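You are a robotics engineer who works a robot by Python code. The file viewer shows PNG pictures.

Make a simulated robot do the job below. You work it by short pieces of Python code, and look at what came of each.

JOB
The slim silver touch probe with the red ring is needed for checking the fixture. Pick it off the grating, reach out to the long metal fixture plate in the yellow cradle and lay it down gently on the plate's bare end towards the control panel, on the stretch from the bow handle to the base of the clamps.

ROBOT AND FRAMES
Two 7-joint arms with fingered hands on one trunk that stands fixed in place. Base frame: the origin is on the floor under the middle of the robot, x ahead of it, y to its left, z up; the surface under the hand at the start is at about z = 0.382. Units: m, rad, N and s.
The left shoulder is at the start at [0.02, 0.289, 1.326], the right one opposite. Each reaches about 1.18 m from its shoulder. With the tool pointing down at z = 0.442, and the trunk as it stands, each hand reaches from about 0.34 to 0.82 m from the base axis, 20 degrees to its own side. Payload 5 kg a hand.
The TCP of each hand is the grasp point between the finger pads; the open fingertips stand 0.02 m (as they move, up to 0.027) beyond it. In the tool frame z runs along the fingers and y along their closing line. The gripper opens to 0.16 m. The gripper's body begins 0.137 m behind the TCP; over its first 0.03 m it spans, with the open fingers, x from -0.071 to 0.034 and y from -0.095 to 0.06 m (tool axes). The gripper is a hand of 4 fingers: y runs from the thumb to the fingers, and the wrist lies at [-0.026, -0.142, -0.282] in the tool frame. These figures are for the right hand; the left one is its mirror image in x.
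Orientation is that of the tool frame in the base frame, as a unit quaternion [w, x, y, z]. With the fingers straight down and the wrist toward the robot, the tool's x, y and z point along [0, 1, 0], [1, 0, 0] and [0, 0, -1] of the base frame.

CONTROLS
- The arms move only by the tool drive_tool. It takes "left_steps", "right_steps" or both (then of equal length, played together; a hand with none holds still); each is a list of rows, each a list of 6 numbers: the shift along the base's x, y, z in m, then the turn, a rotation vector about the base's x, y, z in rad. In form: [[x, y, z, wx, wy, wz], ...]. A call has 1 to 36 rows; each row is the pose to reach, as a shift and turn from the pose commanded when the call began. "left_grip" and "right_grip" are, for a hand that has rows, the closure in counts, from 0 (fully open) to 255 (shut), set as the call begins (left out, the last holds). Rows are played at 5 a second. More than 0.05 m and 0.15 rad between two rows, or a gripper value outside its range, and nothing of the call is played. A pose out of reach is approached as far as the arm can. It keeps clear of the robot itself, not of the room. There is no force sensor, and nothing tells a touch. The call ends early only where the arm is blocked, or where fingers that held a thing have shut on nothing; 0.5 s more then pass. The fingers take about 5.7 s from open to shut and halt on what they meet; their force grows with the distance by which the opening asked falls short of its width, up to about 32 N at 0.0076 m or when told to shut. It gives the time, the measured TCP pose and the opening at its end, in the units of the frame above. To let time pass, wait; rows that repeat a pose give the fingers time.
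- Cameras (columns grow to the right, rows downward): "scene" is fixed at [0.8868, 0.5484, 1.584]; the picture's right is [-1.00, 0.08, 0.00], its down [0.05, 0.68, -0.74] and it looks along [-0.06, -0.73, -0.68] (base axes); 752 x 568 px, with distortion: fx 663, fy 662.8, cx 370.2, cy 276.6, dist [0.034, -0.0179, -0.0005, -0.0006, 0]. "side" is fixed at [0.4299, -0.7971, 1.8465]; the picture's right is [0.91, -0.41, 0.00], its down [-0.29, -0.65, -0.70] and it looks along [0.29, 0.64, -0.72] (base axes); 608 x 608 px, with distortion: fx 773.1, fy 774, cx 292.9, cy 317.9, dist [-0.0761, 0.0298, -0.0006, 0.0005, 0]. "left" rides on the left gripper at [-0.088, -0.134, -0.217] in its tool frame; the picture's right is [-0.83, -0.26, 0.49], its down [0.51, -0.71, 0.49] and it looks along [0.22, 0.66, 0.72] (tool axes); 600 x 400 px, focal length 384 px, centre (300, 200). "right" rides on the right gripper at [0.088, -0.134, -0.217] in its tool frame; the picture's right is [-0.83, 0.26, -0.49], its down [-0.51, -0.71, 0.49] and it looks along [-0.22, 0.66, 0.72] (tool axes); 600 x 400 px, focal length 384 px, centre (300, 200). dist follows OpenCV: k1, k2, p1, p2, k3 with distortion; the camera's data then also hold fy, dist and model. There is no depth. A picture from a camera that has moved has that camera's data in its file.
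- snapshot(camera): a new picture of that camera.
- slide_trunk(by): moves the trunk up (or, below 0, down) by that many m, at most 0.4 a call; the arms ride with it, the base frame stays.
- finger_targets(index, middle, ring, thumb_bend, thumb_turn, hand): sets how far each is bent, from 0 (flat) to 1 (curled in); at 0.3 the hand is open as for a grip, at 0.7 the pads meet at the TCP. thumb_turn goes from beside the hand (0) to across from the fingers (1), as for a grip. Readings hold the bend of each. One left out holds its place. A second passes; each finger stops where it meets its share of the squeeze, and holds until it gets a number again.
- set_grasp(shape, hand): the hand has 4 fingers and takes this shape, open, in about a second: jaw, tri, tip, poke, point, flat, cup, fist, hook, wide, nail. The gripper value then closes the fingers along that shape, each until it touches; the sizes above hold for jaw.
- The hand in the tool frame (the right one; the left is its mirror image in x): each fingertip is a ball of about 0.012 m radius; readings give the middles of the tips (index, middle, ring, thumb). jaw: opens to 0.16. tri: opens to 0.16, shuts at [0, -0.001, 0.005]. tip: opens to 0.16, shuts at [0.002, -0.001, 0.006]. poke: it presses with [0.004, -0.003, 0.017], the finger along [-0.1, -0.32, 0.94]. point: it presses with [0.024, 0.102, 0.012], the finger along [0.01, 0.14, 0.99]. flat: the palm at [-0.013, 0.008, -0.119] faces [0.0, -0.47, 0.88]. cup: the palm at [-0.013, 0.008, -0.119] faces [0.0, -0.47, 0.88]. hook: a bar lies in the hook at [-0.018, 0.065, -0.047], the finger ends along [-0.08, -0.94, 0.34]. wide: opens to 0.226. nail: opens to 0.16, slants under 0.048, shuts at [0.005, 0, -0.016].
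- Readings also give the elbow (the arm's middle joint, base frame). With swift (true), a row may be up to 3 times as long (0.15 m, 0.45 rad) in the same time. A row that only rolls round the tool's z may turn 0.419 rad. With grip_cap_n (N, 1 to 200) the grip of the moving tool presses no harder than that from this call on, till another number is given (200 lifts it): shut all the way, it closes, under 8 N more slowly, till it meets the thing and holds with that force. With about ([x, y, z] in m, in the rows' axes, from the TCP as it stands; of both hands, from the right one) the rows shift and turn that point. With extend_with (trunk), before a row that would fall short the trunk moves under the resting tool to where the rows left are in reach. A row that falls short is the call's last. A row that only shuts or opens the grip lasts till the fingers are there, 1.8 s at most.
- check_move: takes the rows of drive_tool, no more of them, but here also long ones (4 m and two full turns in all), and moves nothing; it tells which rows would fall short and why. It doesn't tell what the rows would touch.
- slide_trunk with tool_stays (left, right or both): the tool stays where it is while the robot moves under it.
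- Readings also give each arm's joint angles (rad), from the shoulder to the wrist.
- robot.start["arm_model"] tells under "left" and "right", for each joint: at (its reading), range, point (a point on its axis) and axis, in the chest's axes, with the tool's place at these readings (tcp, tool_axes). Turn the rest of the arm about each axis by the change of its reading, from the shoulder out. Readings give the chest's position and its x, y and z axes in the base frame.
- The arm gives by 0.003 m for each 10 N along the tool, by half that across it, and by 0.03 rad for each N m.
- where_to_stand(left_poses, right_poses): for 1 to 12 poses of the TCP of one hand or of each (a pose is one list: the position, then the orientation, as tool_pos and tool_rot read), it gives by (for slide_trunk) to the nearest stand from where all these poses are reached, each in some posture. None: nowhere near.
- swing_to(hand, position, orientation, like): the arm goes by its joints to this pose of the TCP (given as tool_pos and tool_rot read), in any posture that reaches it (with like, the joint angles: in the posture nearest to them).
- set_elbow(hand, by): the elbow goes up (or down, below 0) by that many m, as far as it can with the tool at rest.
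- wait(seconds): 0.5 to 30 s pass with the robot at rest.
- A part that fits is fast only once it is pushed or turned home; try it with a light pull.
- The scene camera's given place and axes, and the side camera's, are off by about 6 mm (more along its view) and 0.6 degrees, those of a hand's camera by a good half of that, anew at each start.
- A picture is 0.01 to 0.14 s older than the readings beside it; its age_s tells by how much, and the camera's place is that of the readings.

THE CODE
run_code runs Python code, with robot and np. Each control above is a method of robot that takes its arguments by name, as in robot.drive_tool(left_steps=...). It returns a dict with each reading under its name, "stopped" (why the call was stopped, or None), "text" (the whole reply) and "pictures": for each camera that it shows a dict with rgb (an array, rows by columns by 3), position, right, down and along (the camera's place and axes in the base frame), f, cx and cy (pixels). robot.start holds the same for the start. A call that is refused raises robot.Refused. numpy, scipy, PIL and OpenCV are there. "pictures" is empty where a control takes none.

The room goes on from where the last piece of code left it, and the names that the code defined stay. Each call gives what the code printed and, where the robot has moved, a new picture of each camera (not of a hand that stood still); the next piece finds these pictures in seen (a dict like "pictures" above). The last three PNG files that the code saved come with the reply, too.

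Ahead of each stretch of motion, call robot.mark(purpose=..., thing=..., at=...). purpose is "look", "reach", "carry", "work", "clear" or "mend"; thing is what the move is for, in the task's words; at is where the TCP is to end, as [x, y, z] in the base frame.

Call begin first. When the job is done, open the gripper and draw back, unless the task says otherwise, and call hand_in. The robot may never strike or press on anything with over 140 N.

Request:
begin()

```text
The code runs in /workdir/runs/start0.
time: 0.0
left_tool_pos: [0.679, 0.2355, 1.2079]
left_tool_rot: [-0.002, 0.707, 0.707, 0.0]
left_gripper_width: 0.1595
left_shape: jaw
left_bend: [0.3, 0.3, 0.3, 0.3, 0.97]
left_fingertips: [[-0.0116, 0.0908, 0.0054], [0.0197, 0.0927, 0.0065], [0.0484, 0.0937, 0.0004], [-0.0003, -0.0933, 0.0032]]
left_joint angles: [2.826, -0.042, 0.03, 1.969, 0.002, -0.206, 0.051]
left_elbow: [0.1909, 0.2684, 1.7397]
right_tool_pos: [0.632, -0.3495, 1.1504]
right_tool_rot: [-0.002, 0.707, 0.707, 0.0]
right_gripper_width: 0.1599
right_shape: jaw
right_bend: [0.3, 0.3, 0.3, 0.3, 0.97]
right_fingertips: [[0.0112, 0.0907, 0.0045], [-0.0191, 0.0919, 0.006], [-0.0482, 0.0929, -0.0001], [-0.0001, -0.0931, 0.0032]]
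right_joint angles: [2.822, 0.171, -0.103, 2.119, -0.232, -0.042, 0.033]
right_elbow: [0.1905, -0.3672, 1.7332]
trunk travel left (down, up): [-0.327, 0.363]
chest position: [0.0073, -0.0012, 1.3256]
chest axes: [[1.0, 0.0, -0.0065], [0.0, 1.0, 0.0008], [0.0065, -0.0008, 1.0]]
at 0 s; pictures: scene, right, left, side
```

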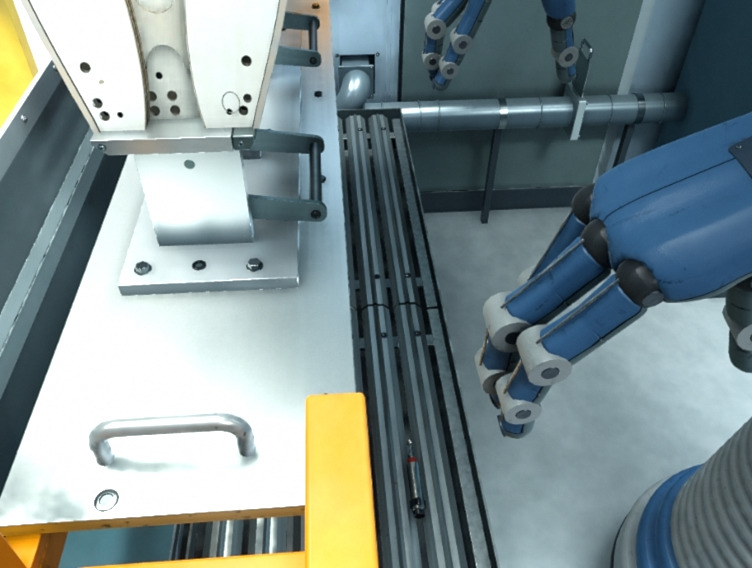

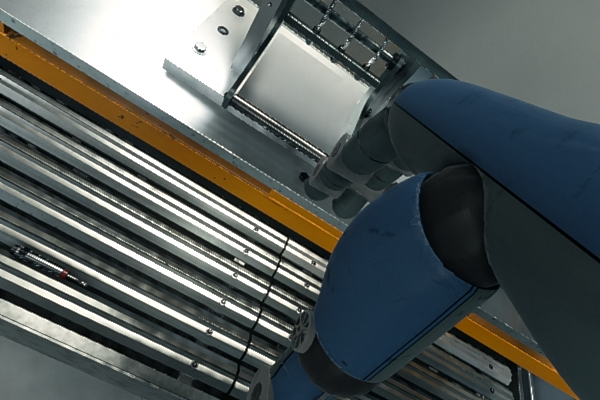

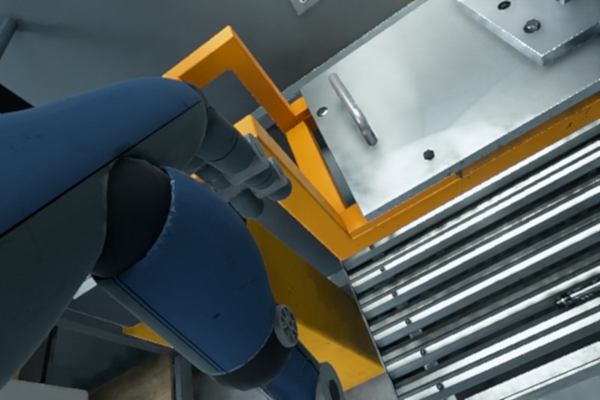

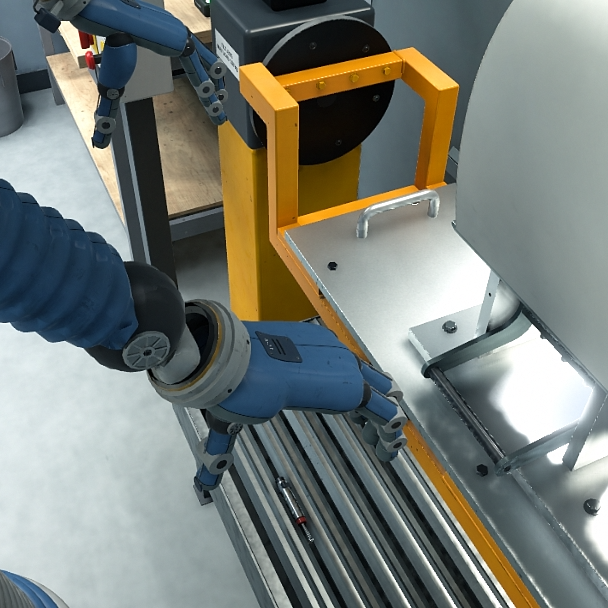

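```python
import cv2, json
from PIL import Image
S=robot.start
print(S.keys())
for k,v in S['pictures'].items():
    print(k,{a:(b if a!='rgb' else b.shape) for a,b in v.items()})
print(S['arm_model'])
P0=S['pictures']
def crop(p,box,sc,name):
    im=Image.fromarray(p['rgb'].astype(np.uint8)).crop(box)
    im=im.resize((im.width*sc,im.height*sc),Image.BICUBIC); im.save(name)
crop(P0['scene'],(370,420,470,540),8,'a.png')
crop(P0['side'],(250,460,350,560),8,'b.png')
crop(P0['right'],(0,220,120,310),8,'c.png')
```

```text
dict_keys(['stopped', 'text', 'time', 'left_tool_pos', 'left_tool_rot', 'left_gripper_width', 'left_shape', 'left_bend', 'left_fingertips', 'left_joint angles', 'left_elbow', 'right_tool_pos', 'right_tool_rot', 'right_gripper_width', 'right_shape', 'right_bend', 'right_fingertips', 'right_joint angles', 'right_elbow', 'trunk travel left (down, up)', 'chest position', 'chest axes', 'pictures', 'arm_model'])
scene {'position': array([0.8868, 0.5484, 1.584 ]), 'right': array([-0.9969,  0.0793,  0.    ]), 'down': array([ 0.0537,  0.6753, -0.7356]), 'along': array([-0.0583, -0.7333, -0.6774]), 'f': 663.0, 'cx': 370.2, 'cy': 276.6, 'fy': 662.8, 'dist': array([ 0.034 , -0.0179, -0.0005, -0.0006,  0.    ]), 'model': 'radial', 'age_s': 0.112, 'rgb': (568, 752, 3)}
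right {'position': array([ 0.4983, -0.2611,  1.3677]), 'right': array([ 0.2592, -0.835 ,  0.4854]), 'down': array([-0.7106, -0.5053, -0.4898]), 'along': array([ 0.6542, -0.218 , -0.7243]), 'f': 384.0, 'cx': 300.0, 'cy': 200.0, 'age_s': 0.118, 'rgb': (400, 600, 3)}
left {'position': array([0.5437, 0.1468, 1.4267]), 'right': array([-0.2581, -0.8345, -0.4868]), 'down': array([-0.7098,  0.5057, -0.4904]), 'along': array([ 0.6554,  0.219 , -0.7229]), 'f': 384.0, 'cx': 300.0, 'cy': 200.0, 'age_s': 0.118, 'rgb': (400, 600, 3)}
side {'position': array([ 0.4299, -0.7971,  1.8465]), 'right': array([ 0.9129, -0.4083,  0.    ]), 'down': array([-0.2922, -0.6533, -0.6984]), 'along': array([ 0.2851,  0.6375, -0.7157]), 'f': 773.1, 'cx': 292.9, 'cy': 317.9, 'fy': 774.0, 'dist': array([-0.0761,  0.0298, -0.0006,  0.0005,  0.    ]), 'model': 'radial', 'age_s': 0.121, 'rgb': (608, 608, 3)}
{'left': {'at': [2.82499, -0.04259, 0.02897, 1.96821, 0.00122, -0.20508, 0.05009], 'range': [[-1.15192, 2.96706], [-0.40143, 2.56563], [-2.56563, 2.56563], [0.03491, 2.51327], [-2.86234, 2.86234], [-2.00713, 2.00713], [-3.00197, 3.00197]], 'point': [[0.0114, 0.2093, 0.0008], [0.0114, 0.2902, 0.0008], [0.0523, 0.2846, 0.1284], [0.1806, 0.2705, 0.4157], [0.3035, 0.2673, 0.356], [0.5166, 0.2643, 0.1735], [0.5503, 0.2643, 0.1299]], 'axis': [[0.0, -1.0, 0.0008], [-0.9523, 0.0003, 0.3051], [-0.3048, 0.0418, -0.9515], [0.0406, 0.9987, 0.0309], [-0.7595, 0.0108, 0.6505], [-0.0398, -0.9988, -0.0299], [-0.6113, 0.0006, 0.7914]], 'slides': [False, False, False, False, False, False, False], 'tcp': [0.6624, 0.2377, -0.1068], 'tool_axes': [[0.0001, 1.0, -0.0007], [0.9999, -0.0001, 0.0119], [0.0119, -0.0007, -0.9999]]}, 'right': {'at': [2.82202, 0.17087, -0.10385, 2.11953, -0.23248, -0.04259, 0.03316], 'range': [[-1.15192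, 2.96706], [-0.40143, 2.56563], [-2.56563, 2.56563], [0.03491, 2.51327], [-2.86234, 2.86234], [-2.00713, 2.00713], [-3.00197, 3.00197]], 'point': [[0.0114, -0.2071, 0.0012], [0.0114, -0.288, 0.0012], [0.0521, -0.3107, 0.127], [0.1797, -0.3672, 0.4094], [0.2908, -0.3739, 0.3303], [0.4716, -0.3737, 0.1156], [0.5053, -0.3737, 0.0721]], 'axis': [[0.0, -1.0, 0.0008], [0.9514, -0.0003, -0.3079], [0.3034, -0.1692, 0.9377], [0.1506, 0.9802, 0.1281], [0.6444, 0.0009, -0.7647], [0.0262, -0.9994, 0.0209], [0.6113, -0.0005, -0.7914]], 'slides': [False, False, False, False, False, False, False], 'tcp': [0.6174, -0.3474, -0.1646], 'tool_axes': [[0.0, 1.0, -0.0006], [0.9999, 0.0, 0.0119], [0.0119, -0.0006, -0.9999]]}}
at 0 s; pictures: a.png, b.png, c.png
```

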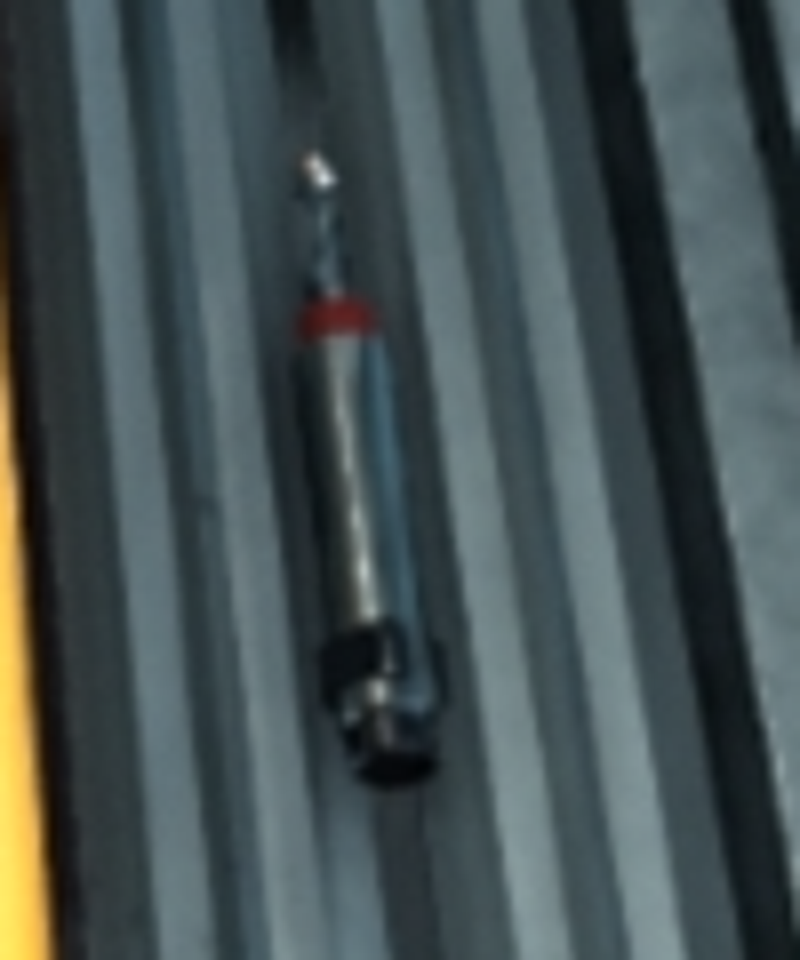

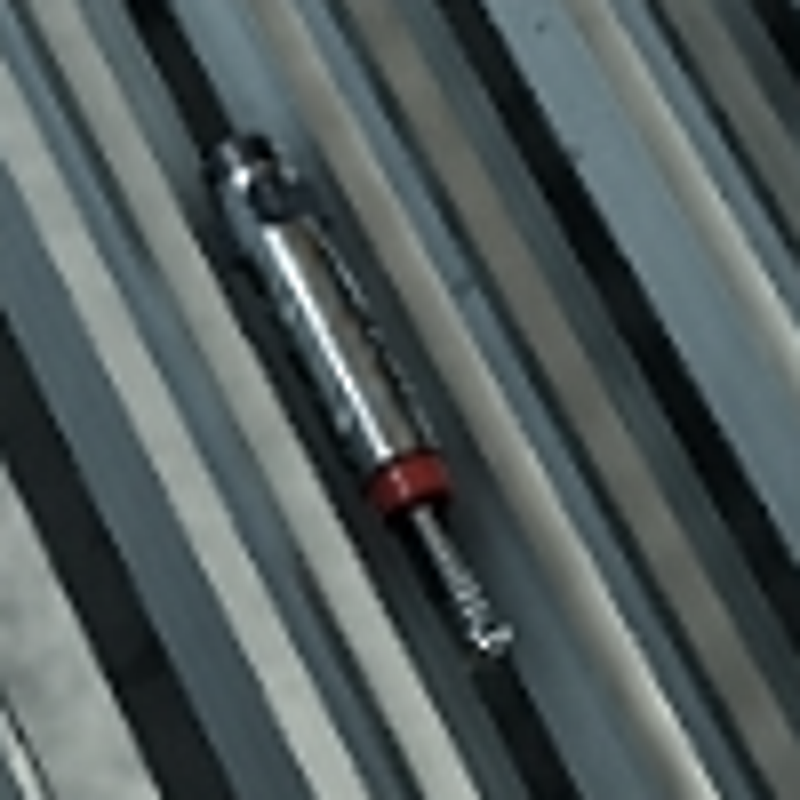

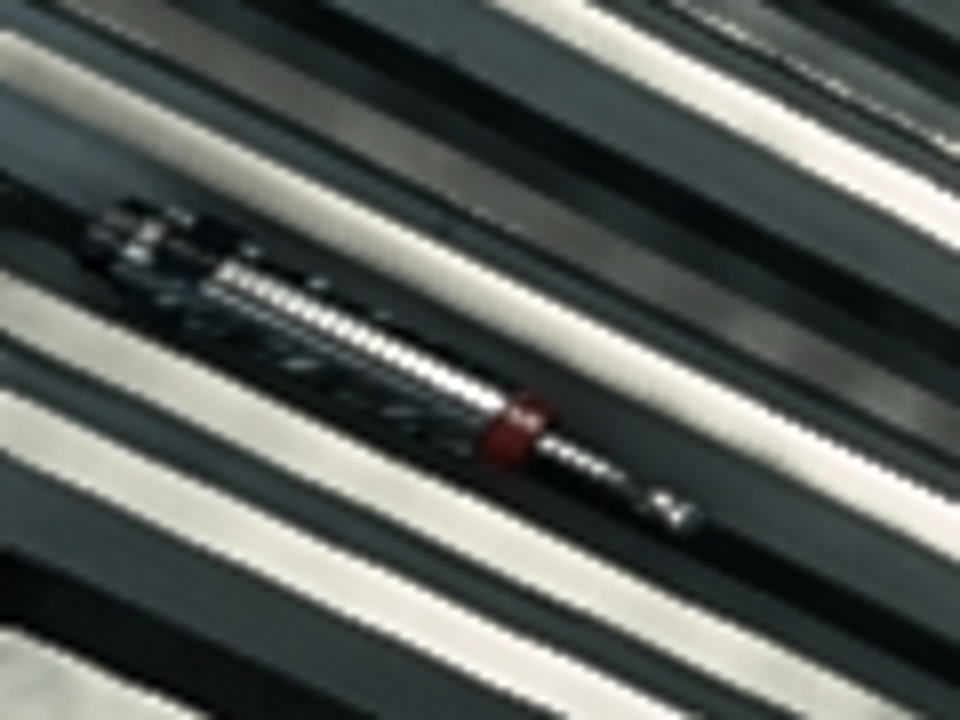

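```python
def Kmat(p): return np.array([[p['f'],0,p['cx']],[0,p.get('fy',p['f']),p['cy']],[0,0,1.]])
def Rm(p): return np.stack([p['right'],p['down'],p['along']],1)
def ray(p,uv):
    d=np.array(p.get('dist',np.zeros(5)),float)
    n=cv2.undistortPoints(np.array([[uv]],float),Kmat(p),d)[0,0]
    v=Rm(p)@np.array([n[0],n[1],1.]); return np.array(p['position'],float),v/np.linalg.norm(v)
def proj(p,X):
    X=np.atleast_2d(np.array(X,float)); c=(X-p['position'])@Rm(p)
    uv,_=cv2.projectPoints(c,np.zeros(3),np.zeros(3),Kmat(p),np.array(p.get('dist',np.zeros(5)),float))
    return uv[:,0]
def tri(obs,verbose=True):
    A=np.zeros((3,3));b=np.zeros(3)
    for p,uv in obs:
        o,v=ray(p,uv);M=np.eye(3)-np.outer(v,v);A+=M;b+=M@o
    X=np.linalg.solve(A,b)
    if verbose: print(X.round(4),[ (proj(p,X)[0]-uv).round(1) for p,uv in obs])
    return X
def onz(p,uv,z):
    o,v=ray(p,uv); return o+v*(z-o[2])/v[2]
sc,sd,R0,L0=P0['scene'],P0['side'],P0['right'],P0['left']
def c(x0,y0,u,v,s=8): return (x0+u/s-0.5,y0+v/s-0.5)
print('ring');tri([(sc,c(370,420,338,318)),(sd,c(250,460,410,482)),(R0,c(0,220,517,431))])
print('ball');tri([(sc,c(370,420,318,175)),(sd,c(250,460,490,637)),(R0,c(0,220,675,513))])
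print('back');tri([(sc,c(370,420,397,768)),(sd,c(250,460,236,155)),(R0,c(0,220,95,232))])
crop(L0,(500,250,600,350),8,'a.png')
crop(L0,(200,0,600,300),3,'b.png')
crop(sd,(220,20,608,420),3,'c.png')
```

```text
ring
[ 0.7605 -0.111   0.5177] [array([-1.3, -0.7]), array([ 3.4, -2.9]), array([-3.3,  5.1])]
ball
[ 0.7609 -0.1526  0.5122] [array([-1.9, -0.7]), array([ 2.7, -3.1]), array([-2.8,  5.2])]
back
[ 0.761  -0.0055  0.5117] [array([-1.4, -0.8]), array([ 3.5, -3. ]), array([-3.9,  5.4])]
at 0 s; pictures: a.png, b.png, c.png
```

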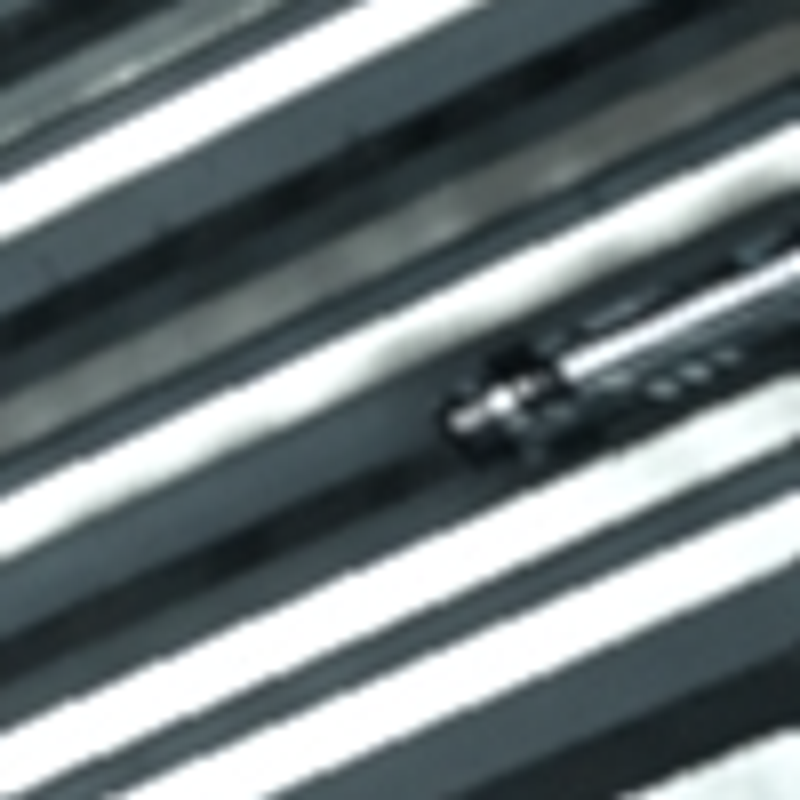

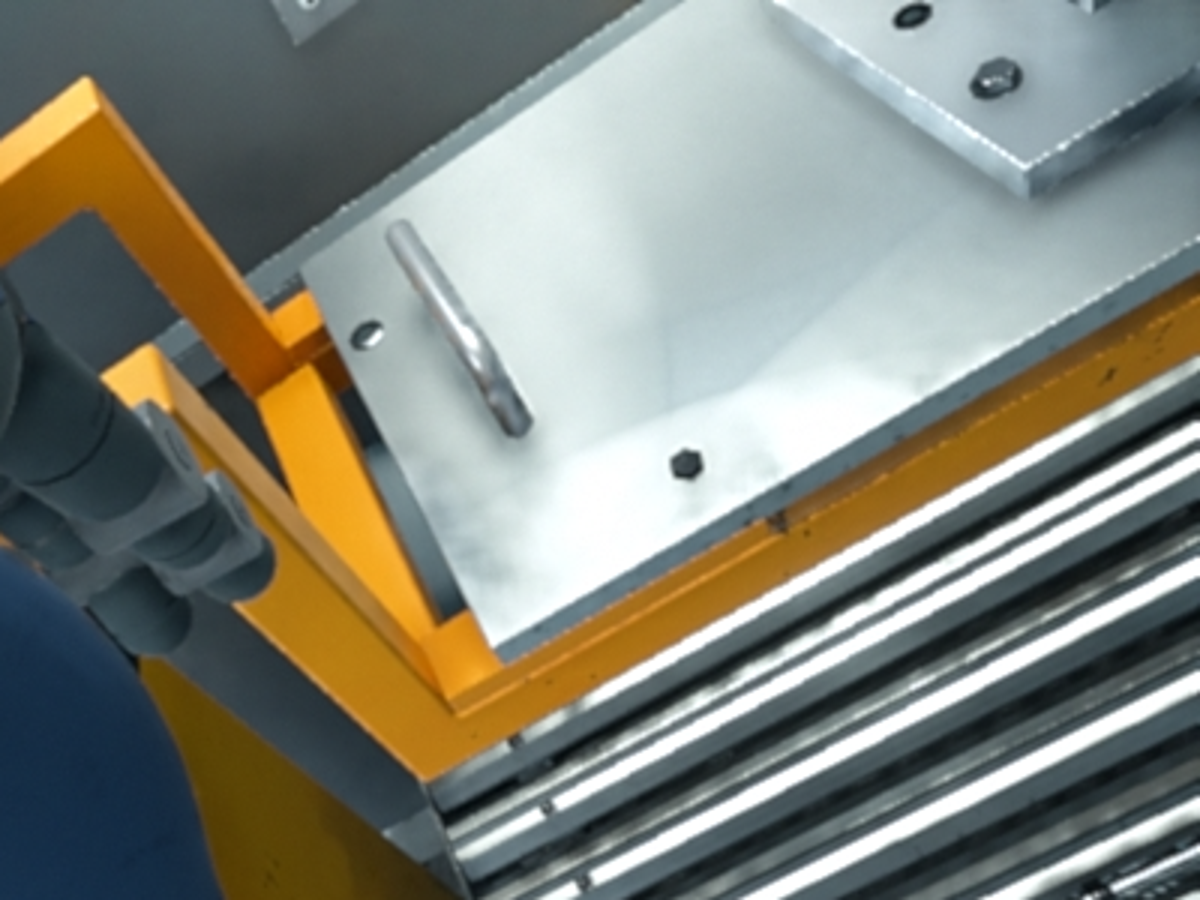

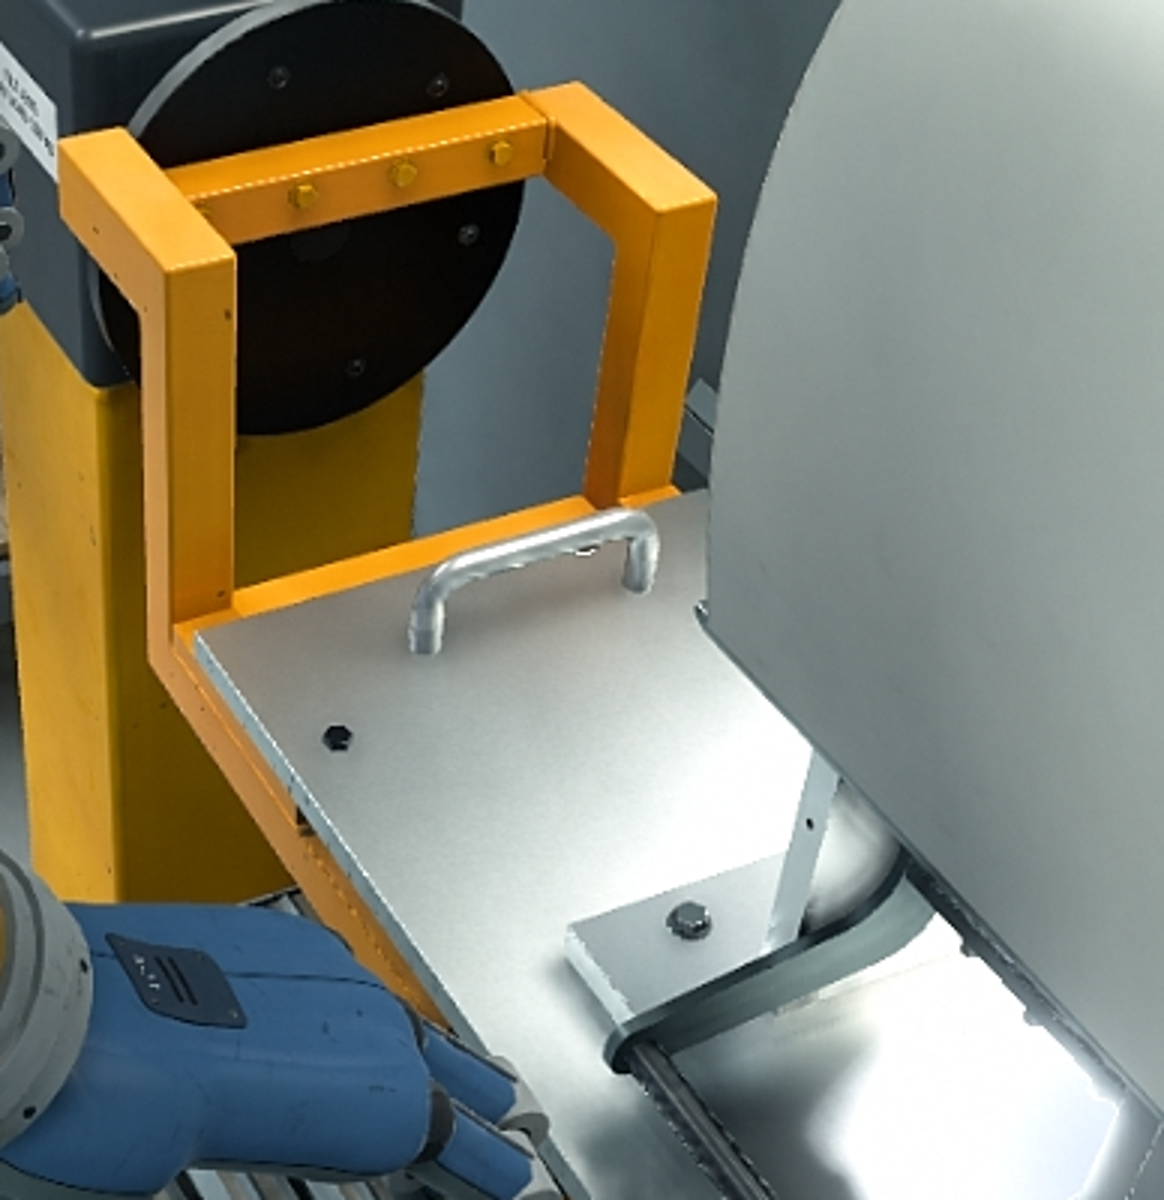

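```python
crop(sc,(0,200,400,568),3,'a.png')
crop(R0,(130,0,400,230),4,'b.png')
crop(R0,(0,180,400,400),3,'c.png')
```

```text
at 0 s; pictures: a.png, b.png, c.png
```

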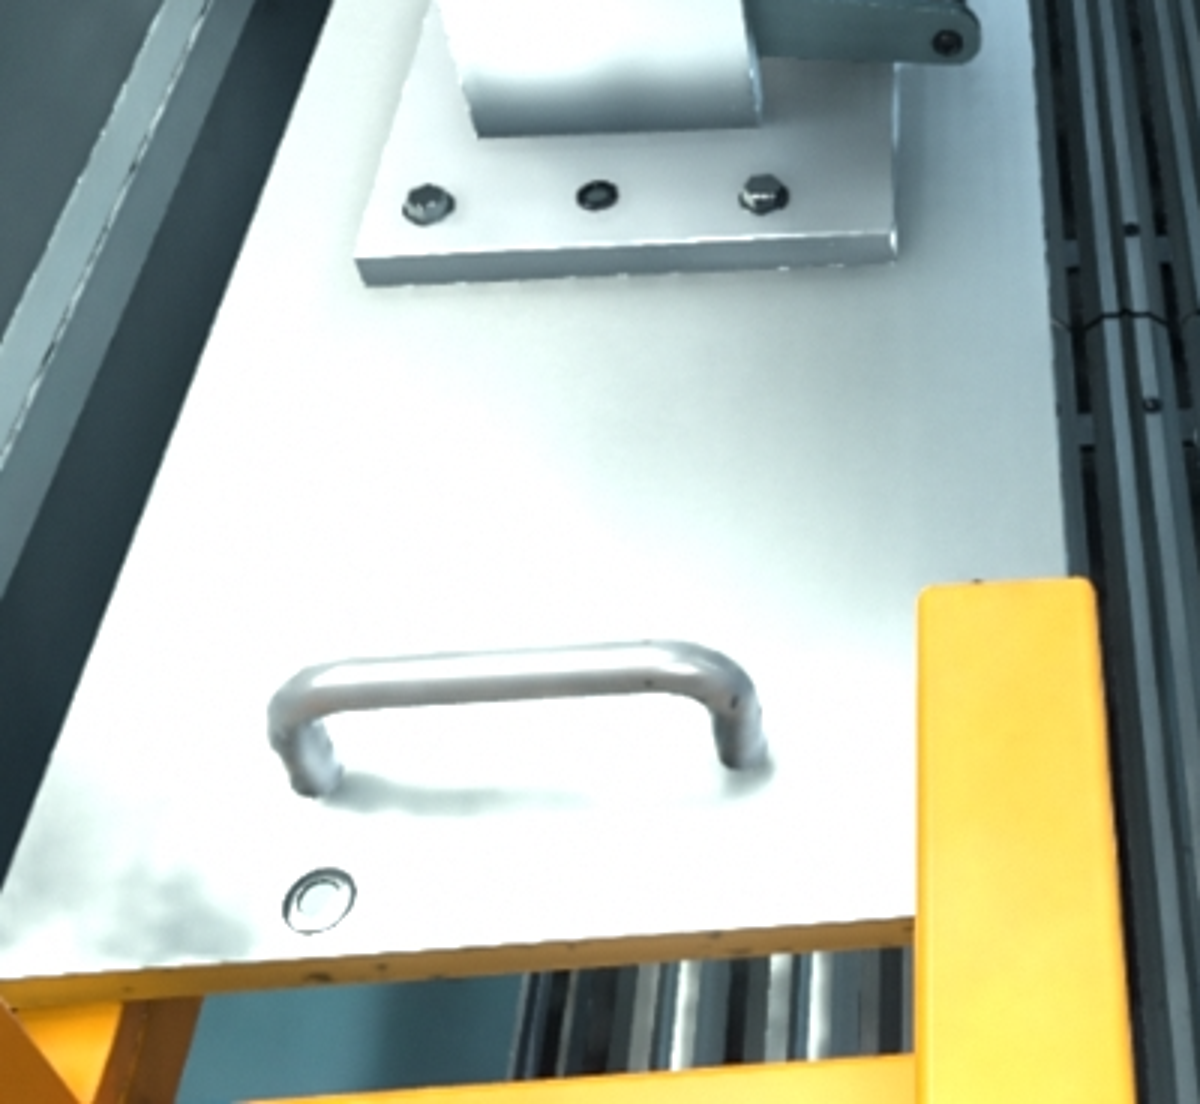

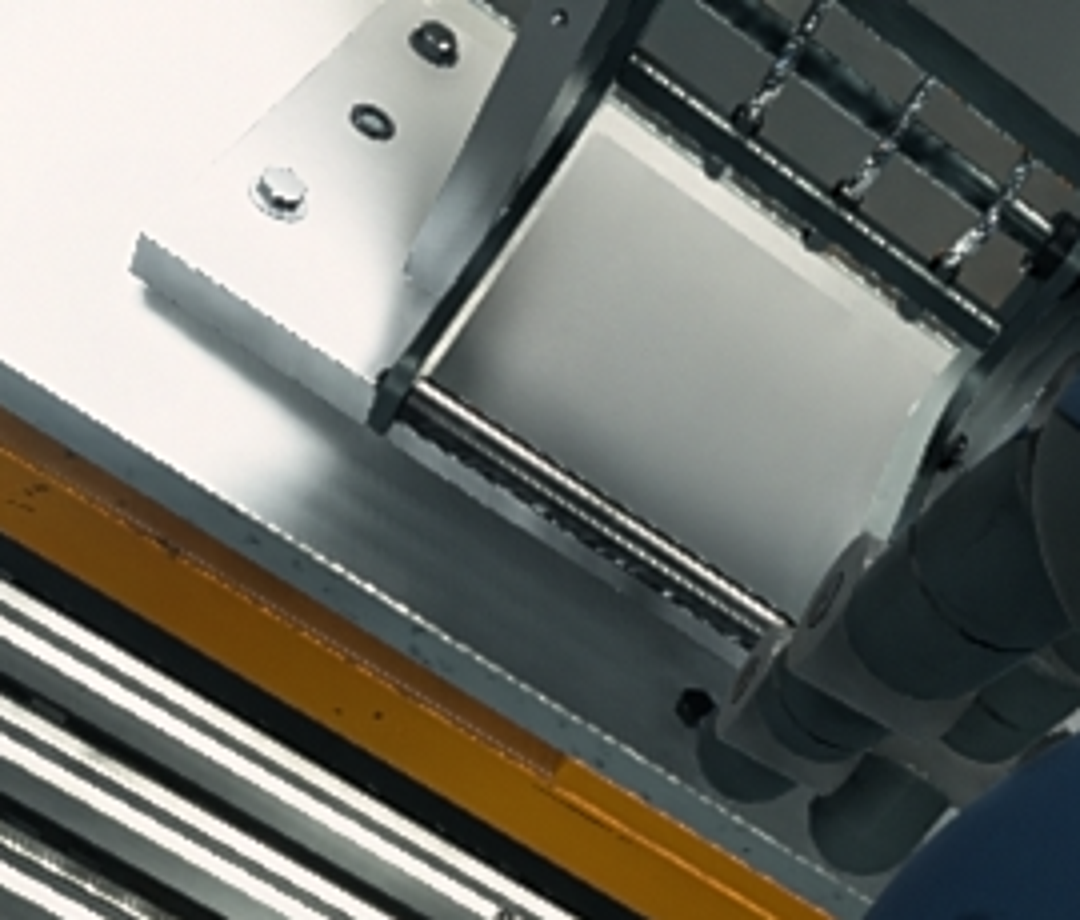

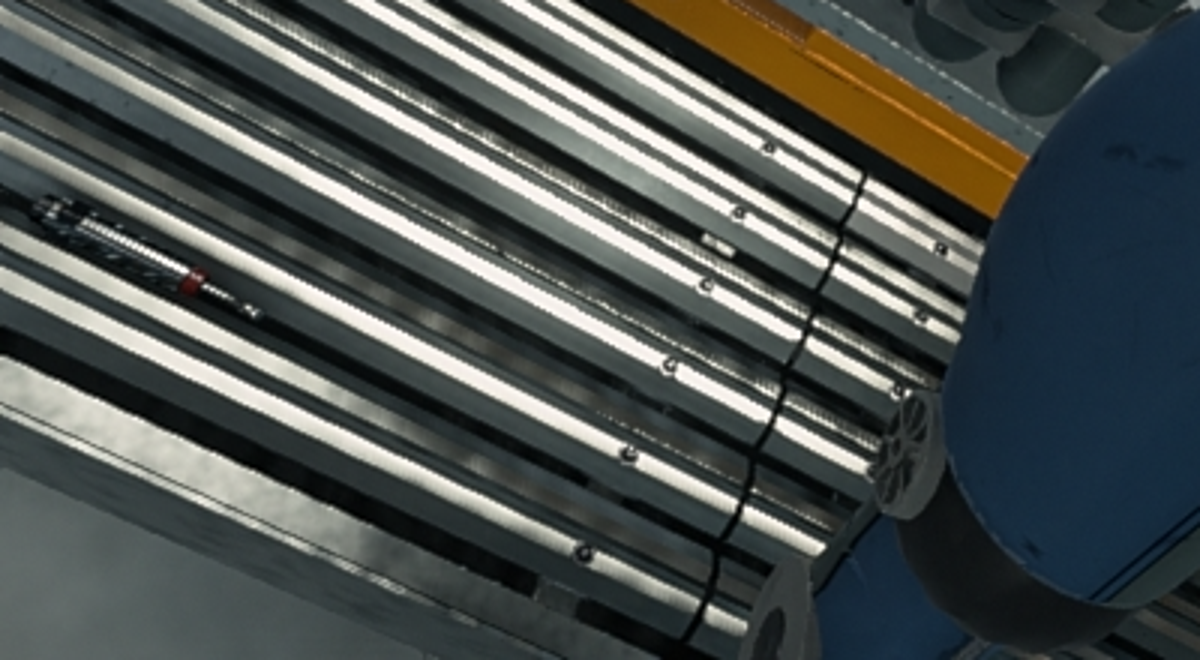

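```python
crop(sc,(300,90,520,400),4,'a.png')
crop(sd,(170,390,608,608),3,'b.png')
crop(L0,(320,200,600,400),4,'c.png')
```

```text
at 0 s; pictures: a.png, b.png, c.png
```

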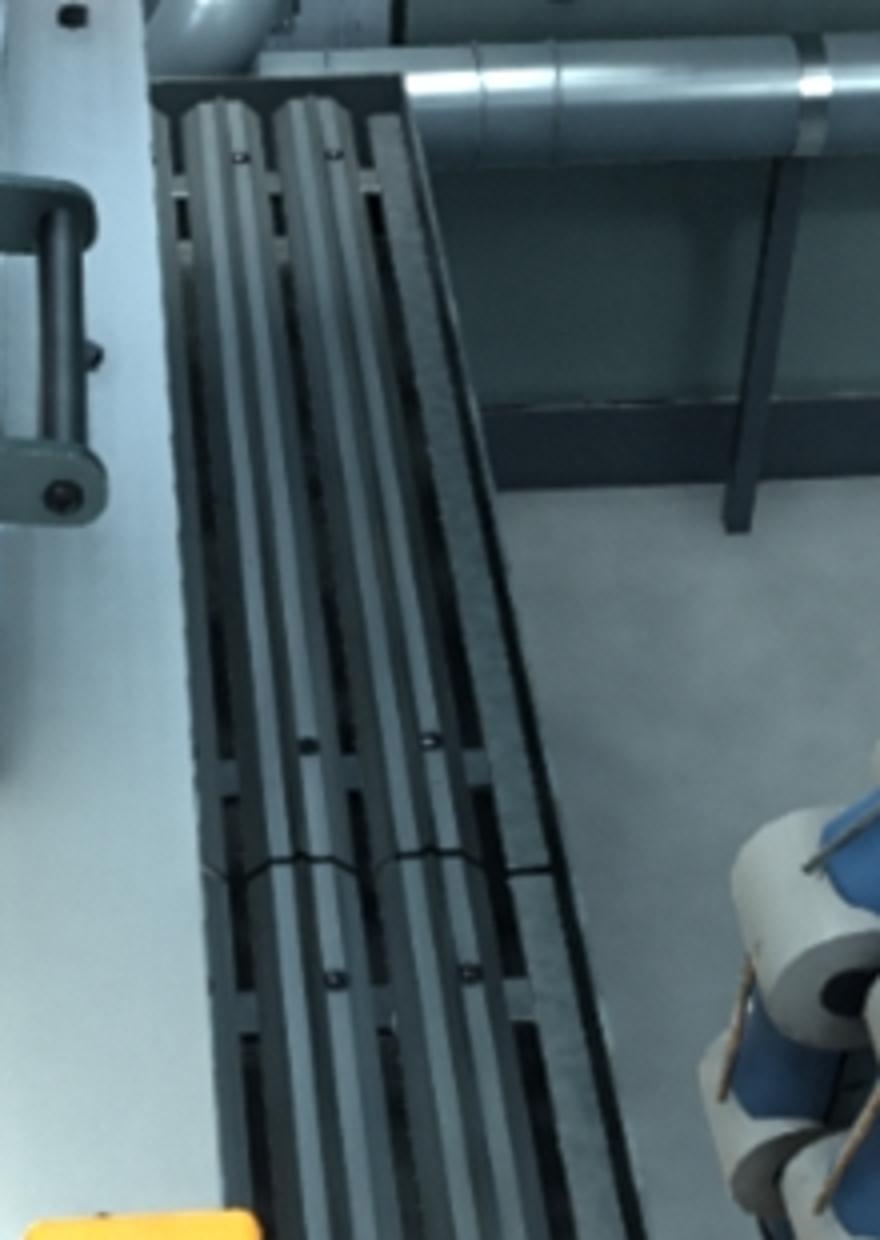

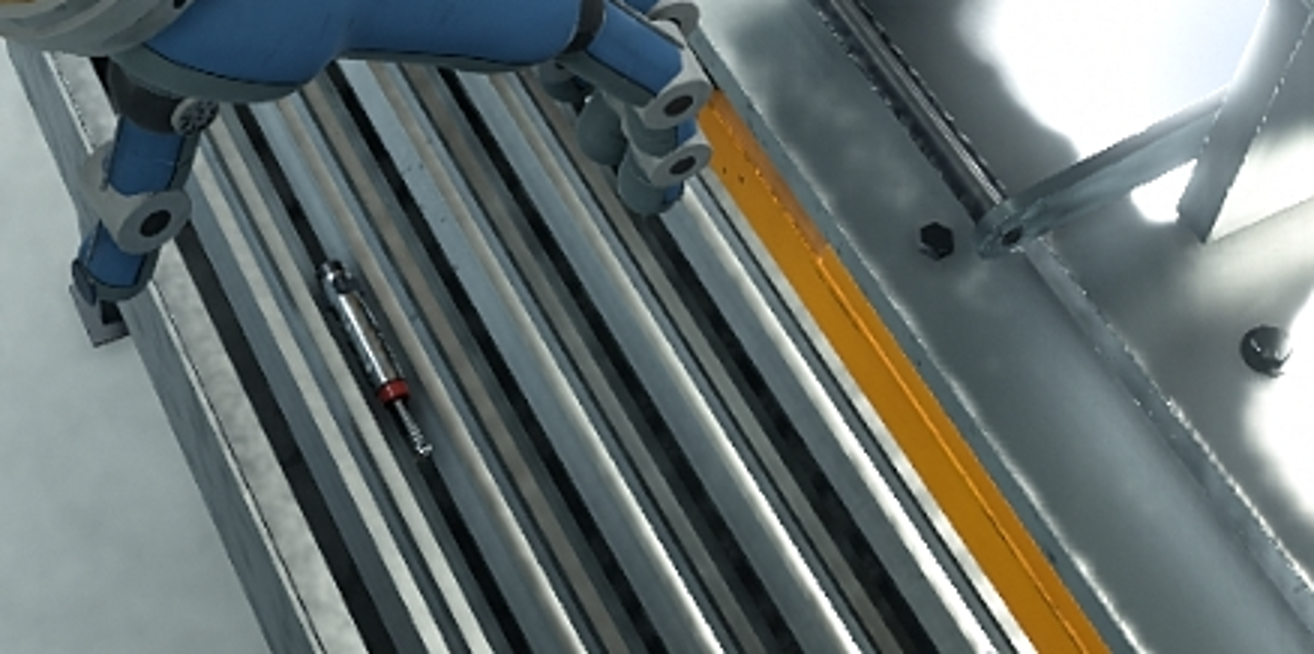

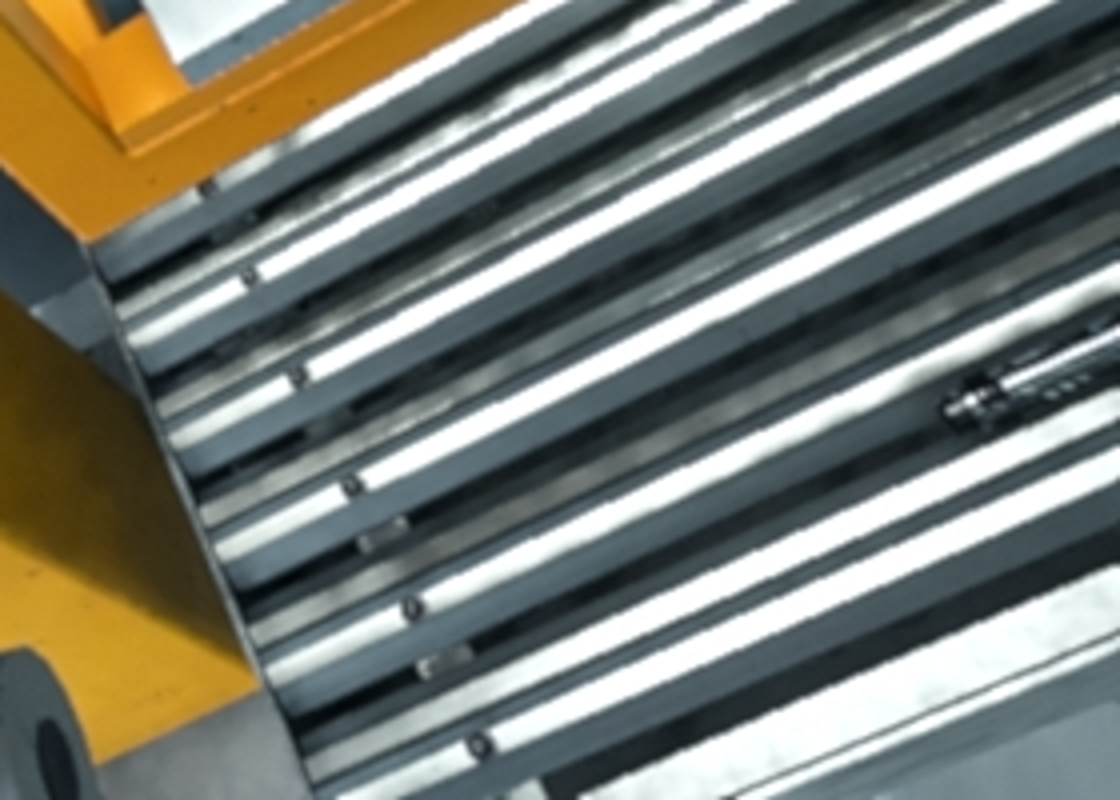

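```python
from scipy.optimize import least_squares
from scipy.spatial.transform import Rotation as Rot
cams={'sc':sc,'sd':sd,'R0':R0,'L0':L0}
grp={'sc':'sc','sd':'sd','R0':'R','L0':'L'}
sA=lambda u,v:c(0,200,u,v,3); sB=lambda u,v:c(300,90,u,v,4)
dA=lambda u,v:c(220,20,u,v,3); dB=lambda u,v:c(170,390,u,v,3)
lA=lambda u,v:c(200,0,u,v,3); lB=lambda u,v:c(320,200,u,v,4)
rA=lambda u,v:c(130,0,u,v,4); rB=lambda u,v:c(0,180,u,v,3)
OBS={
'ring':{'sc':c(370,420,338,318),'sd':c(250,460,410,482),'R0':c(0,220,517,431)},
'ball':{'sc':c(370,420,318,177),'sd':c(250,460,490,637),'R0':c(0,220,675,513)},
'back':{'sc':c(370,420,397,768),'sd':c(250,460,236,160),'R0':c(0,220,95,232),'L0':c(500,250,452,425)},
'base_top':{'sc':sA(893,233),'sd':dA(567,926),'L0':lA(1027,166),'R0':rA(142,234)},
'base_bot':{'sc':sA(894,262),'sd':dA(566,956),'L0':lA(1027,197),'R0':rA(130,271)},
'bolt1':{'sc':sA(764,193),'sd':dA(689,918),'L0':lA(996,77),'R0':rA(281,191)},
'bolt2':{'sc':sA(597,194),'L0':lA(912,16),'R0':rA(373,121)},
'bolt3':{'sc':sA(428,203),'R0':rA(434,44)},
'hex1':{'sd':dA(338,738),'L0':lA(687,463)},
'hex2':{'sd':dB(936,240),'R0':rA(694,707),'sc':sB(90,355)},
'foot1':{'sc':sA(745,755),'sd':dA(426,645),'L0':lA(517,422)},
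'foot2':{'sc':sA(317,782),'sd':dA(637,584)},
'corner':{'sd':dA(197,633),'L0':lA(493,648)},
'hole':{'sc':sA(319,900),'L0':lA(367,335)},
's1':{'sc':sB(470,972),'R0':rB(584,552)},
's2':{'sc':sB(336,978),'R0':rB(628,453)},
'ytop1':{'sc':sA(921,588),'sd':dA(235,252)},
'ytop2':{'sc':sA(1092,578),'sd':dA(165,268)},
'ytopfar':{'sd':dA(658,210),'L0':lA(100,108)},
'ytopfar2':{'sd':dA(716,195),'L0':lA(88,75)},
}
def adj(p,d):
    q=dict(p);R=Rm(p);R2=R@Rot.from_rotvec(d[3:]).as_matrix()
    q['position']=p['position']+R@d[:3];q['right'],q['down'],q['along']=R2.T;return q
def bundle(OBS,fixed={},pr=True):
    names=list(OBS);G=['sc','sd','R','L']
    X0=[fixed[n][0] if n in fixed else tri([(cams[k],uv) for k,uv in OBS[n].items()],False) for n in names]
    sig={'sc':[.004,.004,.007,.006,.006,.006],'sd':[.004,.004,.007,.006,.006,.006],'R':[.002,.002,.004,.004,.004,.004],'L':[.002,.002,.004,.004,.004,.004]}
    def un(x): return {g:x[6*i:6*i+6] for i,g in enumerate(G)},x[24:].reshape(-1,3)
    def f(x):
        D,X=un(x);C={k:adj(cams[k],D[grp[k]]) for k in cams};r=[]
        for n,Xi in zip(names,X):
            for k,uv in OBS[n].items(): r+=list((proj(C[k],Xi)[0]-uv)/0.6)
            if n in fixed: r+=list((Xi-fixed[n][0])/fixed[n][1])
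        for g in G: r+=list(D[g]/sig[g])
        return np.array(r)
    s=least_squares(f,np.r_[np.zeros(24),np.ravel(X0)],loss='soft_l1',f_scale=2)
    D,X=un(s.x);C={k:adj(cams[k],D[grp[k]]) for k in cams}
    cov=np.linalg.inv(s.jac.T@s.jac);sdv=np.sqrt(np.diag(cov))[24:].reshape(-1,3)
    if pr:
        for g in G: print(g,D[g].round(4))
        for n,Xi,e in zip(names,X,sdv): print(n,Xi.round(4),e.round(4),{k:tuple((proj(C[k],Xi)[0]-uv).round(1).tolist()) for k,uv in OBS[n].items()})
    return D,C,dict(zip(names,X))
D,C,X=bundle(OBS)
```

```text
sc [-0.0043 -0.0019  0.0015  0.0021 -0.0069 -0.0088]
sd [0.0014 0.0008 0.0042 0.0049 0.0083 0.0008]
R [-0.0004  0.0004 -0.0005 -0.      0.0004 -0.0091]
L [-0.0003  0.0006 -0.0033  0.0016  0.0013  0.0047]
ring [ 0.7672 -0.114   0.5218] [0.0036 0.0028 0.007 ] {'sc': (0.4, 0.0), 'sd': (0.4, 0.1), 'R0': (-0.1, -0.2)}
ball [ 0.7678 -0.1553  0.5158] [0.0036 0.0028 0.0071] {'sc': (-0.1, 0.0), 'sd': (-0.2, -0.1), 'R0': (0.1, 0.1)}
back [ 0.7673 -0.0093  0.5152] [0.0035 0.0028 0.0069] {'sc': (-0.1, -0.1), 'sd': (0.2, -0.3), 'R0': (0.1, 0.2), 'L0': (-0.0, 0.3)}
base_top [ 0.9429 -0.1181  0.9801] [0.0033 0.0021 0.0036] {'sc': (0.0, -0.6), 'sd': (0.4, 0.3), 'L0': (-0.0, 0.7), 'R0': (-0.2, -0.4)}
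base_bot [ 0.944  -0.1185  0.9606] [0.0034 0.0022 0.0037] {'sc': (-0.0, 0.1), 'sd': (0.1, -1.1), 'L0': (0.2, 0.3), 'R0': (0.3, 0.4)}
bolt1 [ 1.0008 -0.1427  0.9847] [0.0036 0.0022 0.0036] {'sc': (0.4, 0.0), 'sd': (0.4, 0.4), 'L0': (-0.3, -0.4), 'R0': (-0.4, -0.1)}
bolt2 [ 1.0772 -0.149   0.9823] [0.004  0.0024 0.0038] {'sc': (0.1, 0.4), 'L0': (0.0, -0.8), 'R0': (-0.3, 0.1)}
bolt3 [ 1.1516 -0.1461  0.9843] [0.0044 0.0026 0.0039] {'sc': (0.1, 0.1), 'R0': (0.1, -0.1)}
hex1 [0.9083 0.0776 0.9643] [0.0034 0.0022 0.0039] {'sd': (-0.0, 0.0), 'L0': (-0.0, -0.0)}
hex2 [ 0.9074 -0.374   0.9641] [0.0035 0.0027 0.004 ] {'sd': (-0.6, 0.2), 'R0': (0.2, -0.1), 'sc': (-0.5, -0.1)}
foot1 [0.9949 0.1356 0.9604] [0.0036 0.0024 0.0038] {'sc': (-0.8, -0.5), 'sd': (-0.7, -0.0), 'L0': (0.2, 0.9)}
foot2 [1.1445 0.1356 0.9592] [0.0044 0.0026 0.004 ] {'sc': (-0.0, -0.0), 'sd': (-0.1, 0.0)}
corner [0.8759 0.2035 0.9579] [0.0034 0.0026 0.0042] {'sd': (-0.3, 0.3), 'L0': (-0.2, -0.3)}
hole [1.132  0.1838 0.9623] [0.0043 0.0028 0.0041] {'sc': (0.2, 0.3), 'L0': (0.1, -0.6)}
s1 [ 0.7203 -0.4263  0.5194] [0.0037 0.0042 0.0084] {'sc': (0.0, 0.0), 'R0': (0.0, -0.0)}
s2 [ 0.7934 -0.4257  0.5204] [0.004  0.0042 0.0083] {'sc': (0.1, 0.1), 'R0': (0.1, -0.1)}
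ytop1 [0.9165 0.2402 1.1867] [0.003  0.0026 0.0028] {'sc': (0.1, 0.0), 'sd': (0.2, -0.1)}
ytop2 [0.8742 0.2401 1.1868] [0.0029 0.0026 0.0028] {'sc': (0.0, 0.0), 'sd': (0.1, -0.0)}
ytopfar [1.1956 0.2405 1.1505] [0.0049 0.003  0.0034] {'sd': (-0.0, 0.1), 'L0': (-0.0, -0.0)}
ytopfar2 [1.2363 0.24   1.1524] [0.0051 0.0031 0.0035] {'sd': (0.0, -0.1), 'L0': (0.1, 0.1)}
at 0 s; pictures: none, as the robot has not moved
```

```python
def cropg(p,box,s,name,gam=1.0,pts=None):
    a=p['rgb'].astype(float)/255;a=(a**gam*255).astype(np.uint8)
    im=Image.fromarray(a).crop(box);im=im.resize((im.width*s,im.height*s),Image.BICUBIC)
    if pts is not None:
        from PIL import ImageDraw
        d=ImageDraw.Draw(im)
        for u,v in proj(p,pts):
            U=(u+.5-box[0])*s;V=(v+.5-box[1])*s;d.ellipse([U-2,V-2,U+2,V+2],fill=(0,255,0))
    im.save(name)
cropg(sc,(345,265,455,350),10,'a.png',0.6)
cropg(R0,(180,290,290,400),10,'b.png',0.6)
cropg(sc,(0,0,380,300),3,'c.png',1.3)
```

```text
at 0 s; pictures: a.png, b.png, c.png
```

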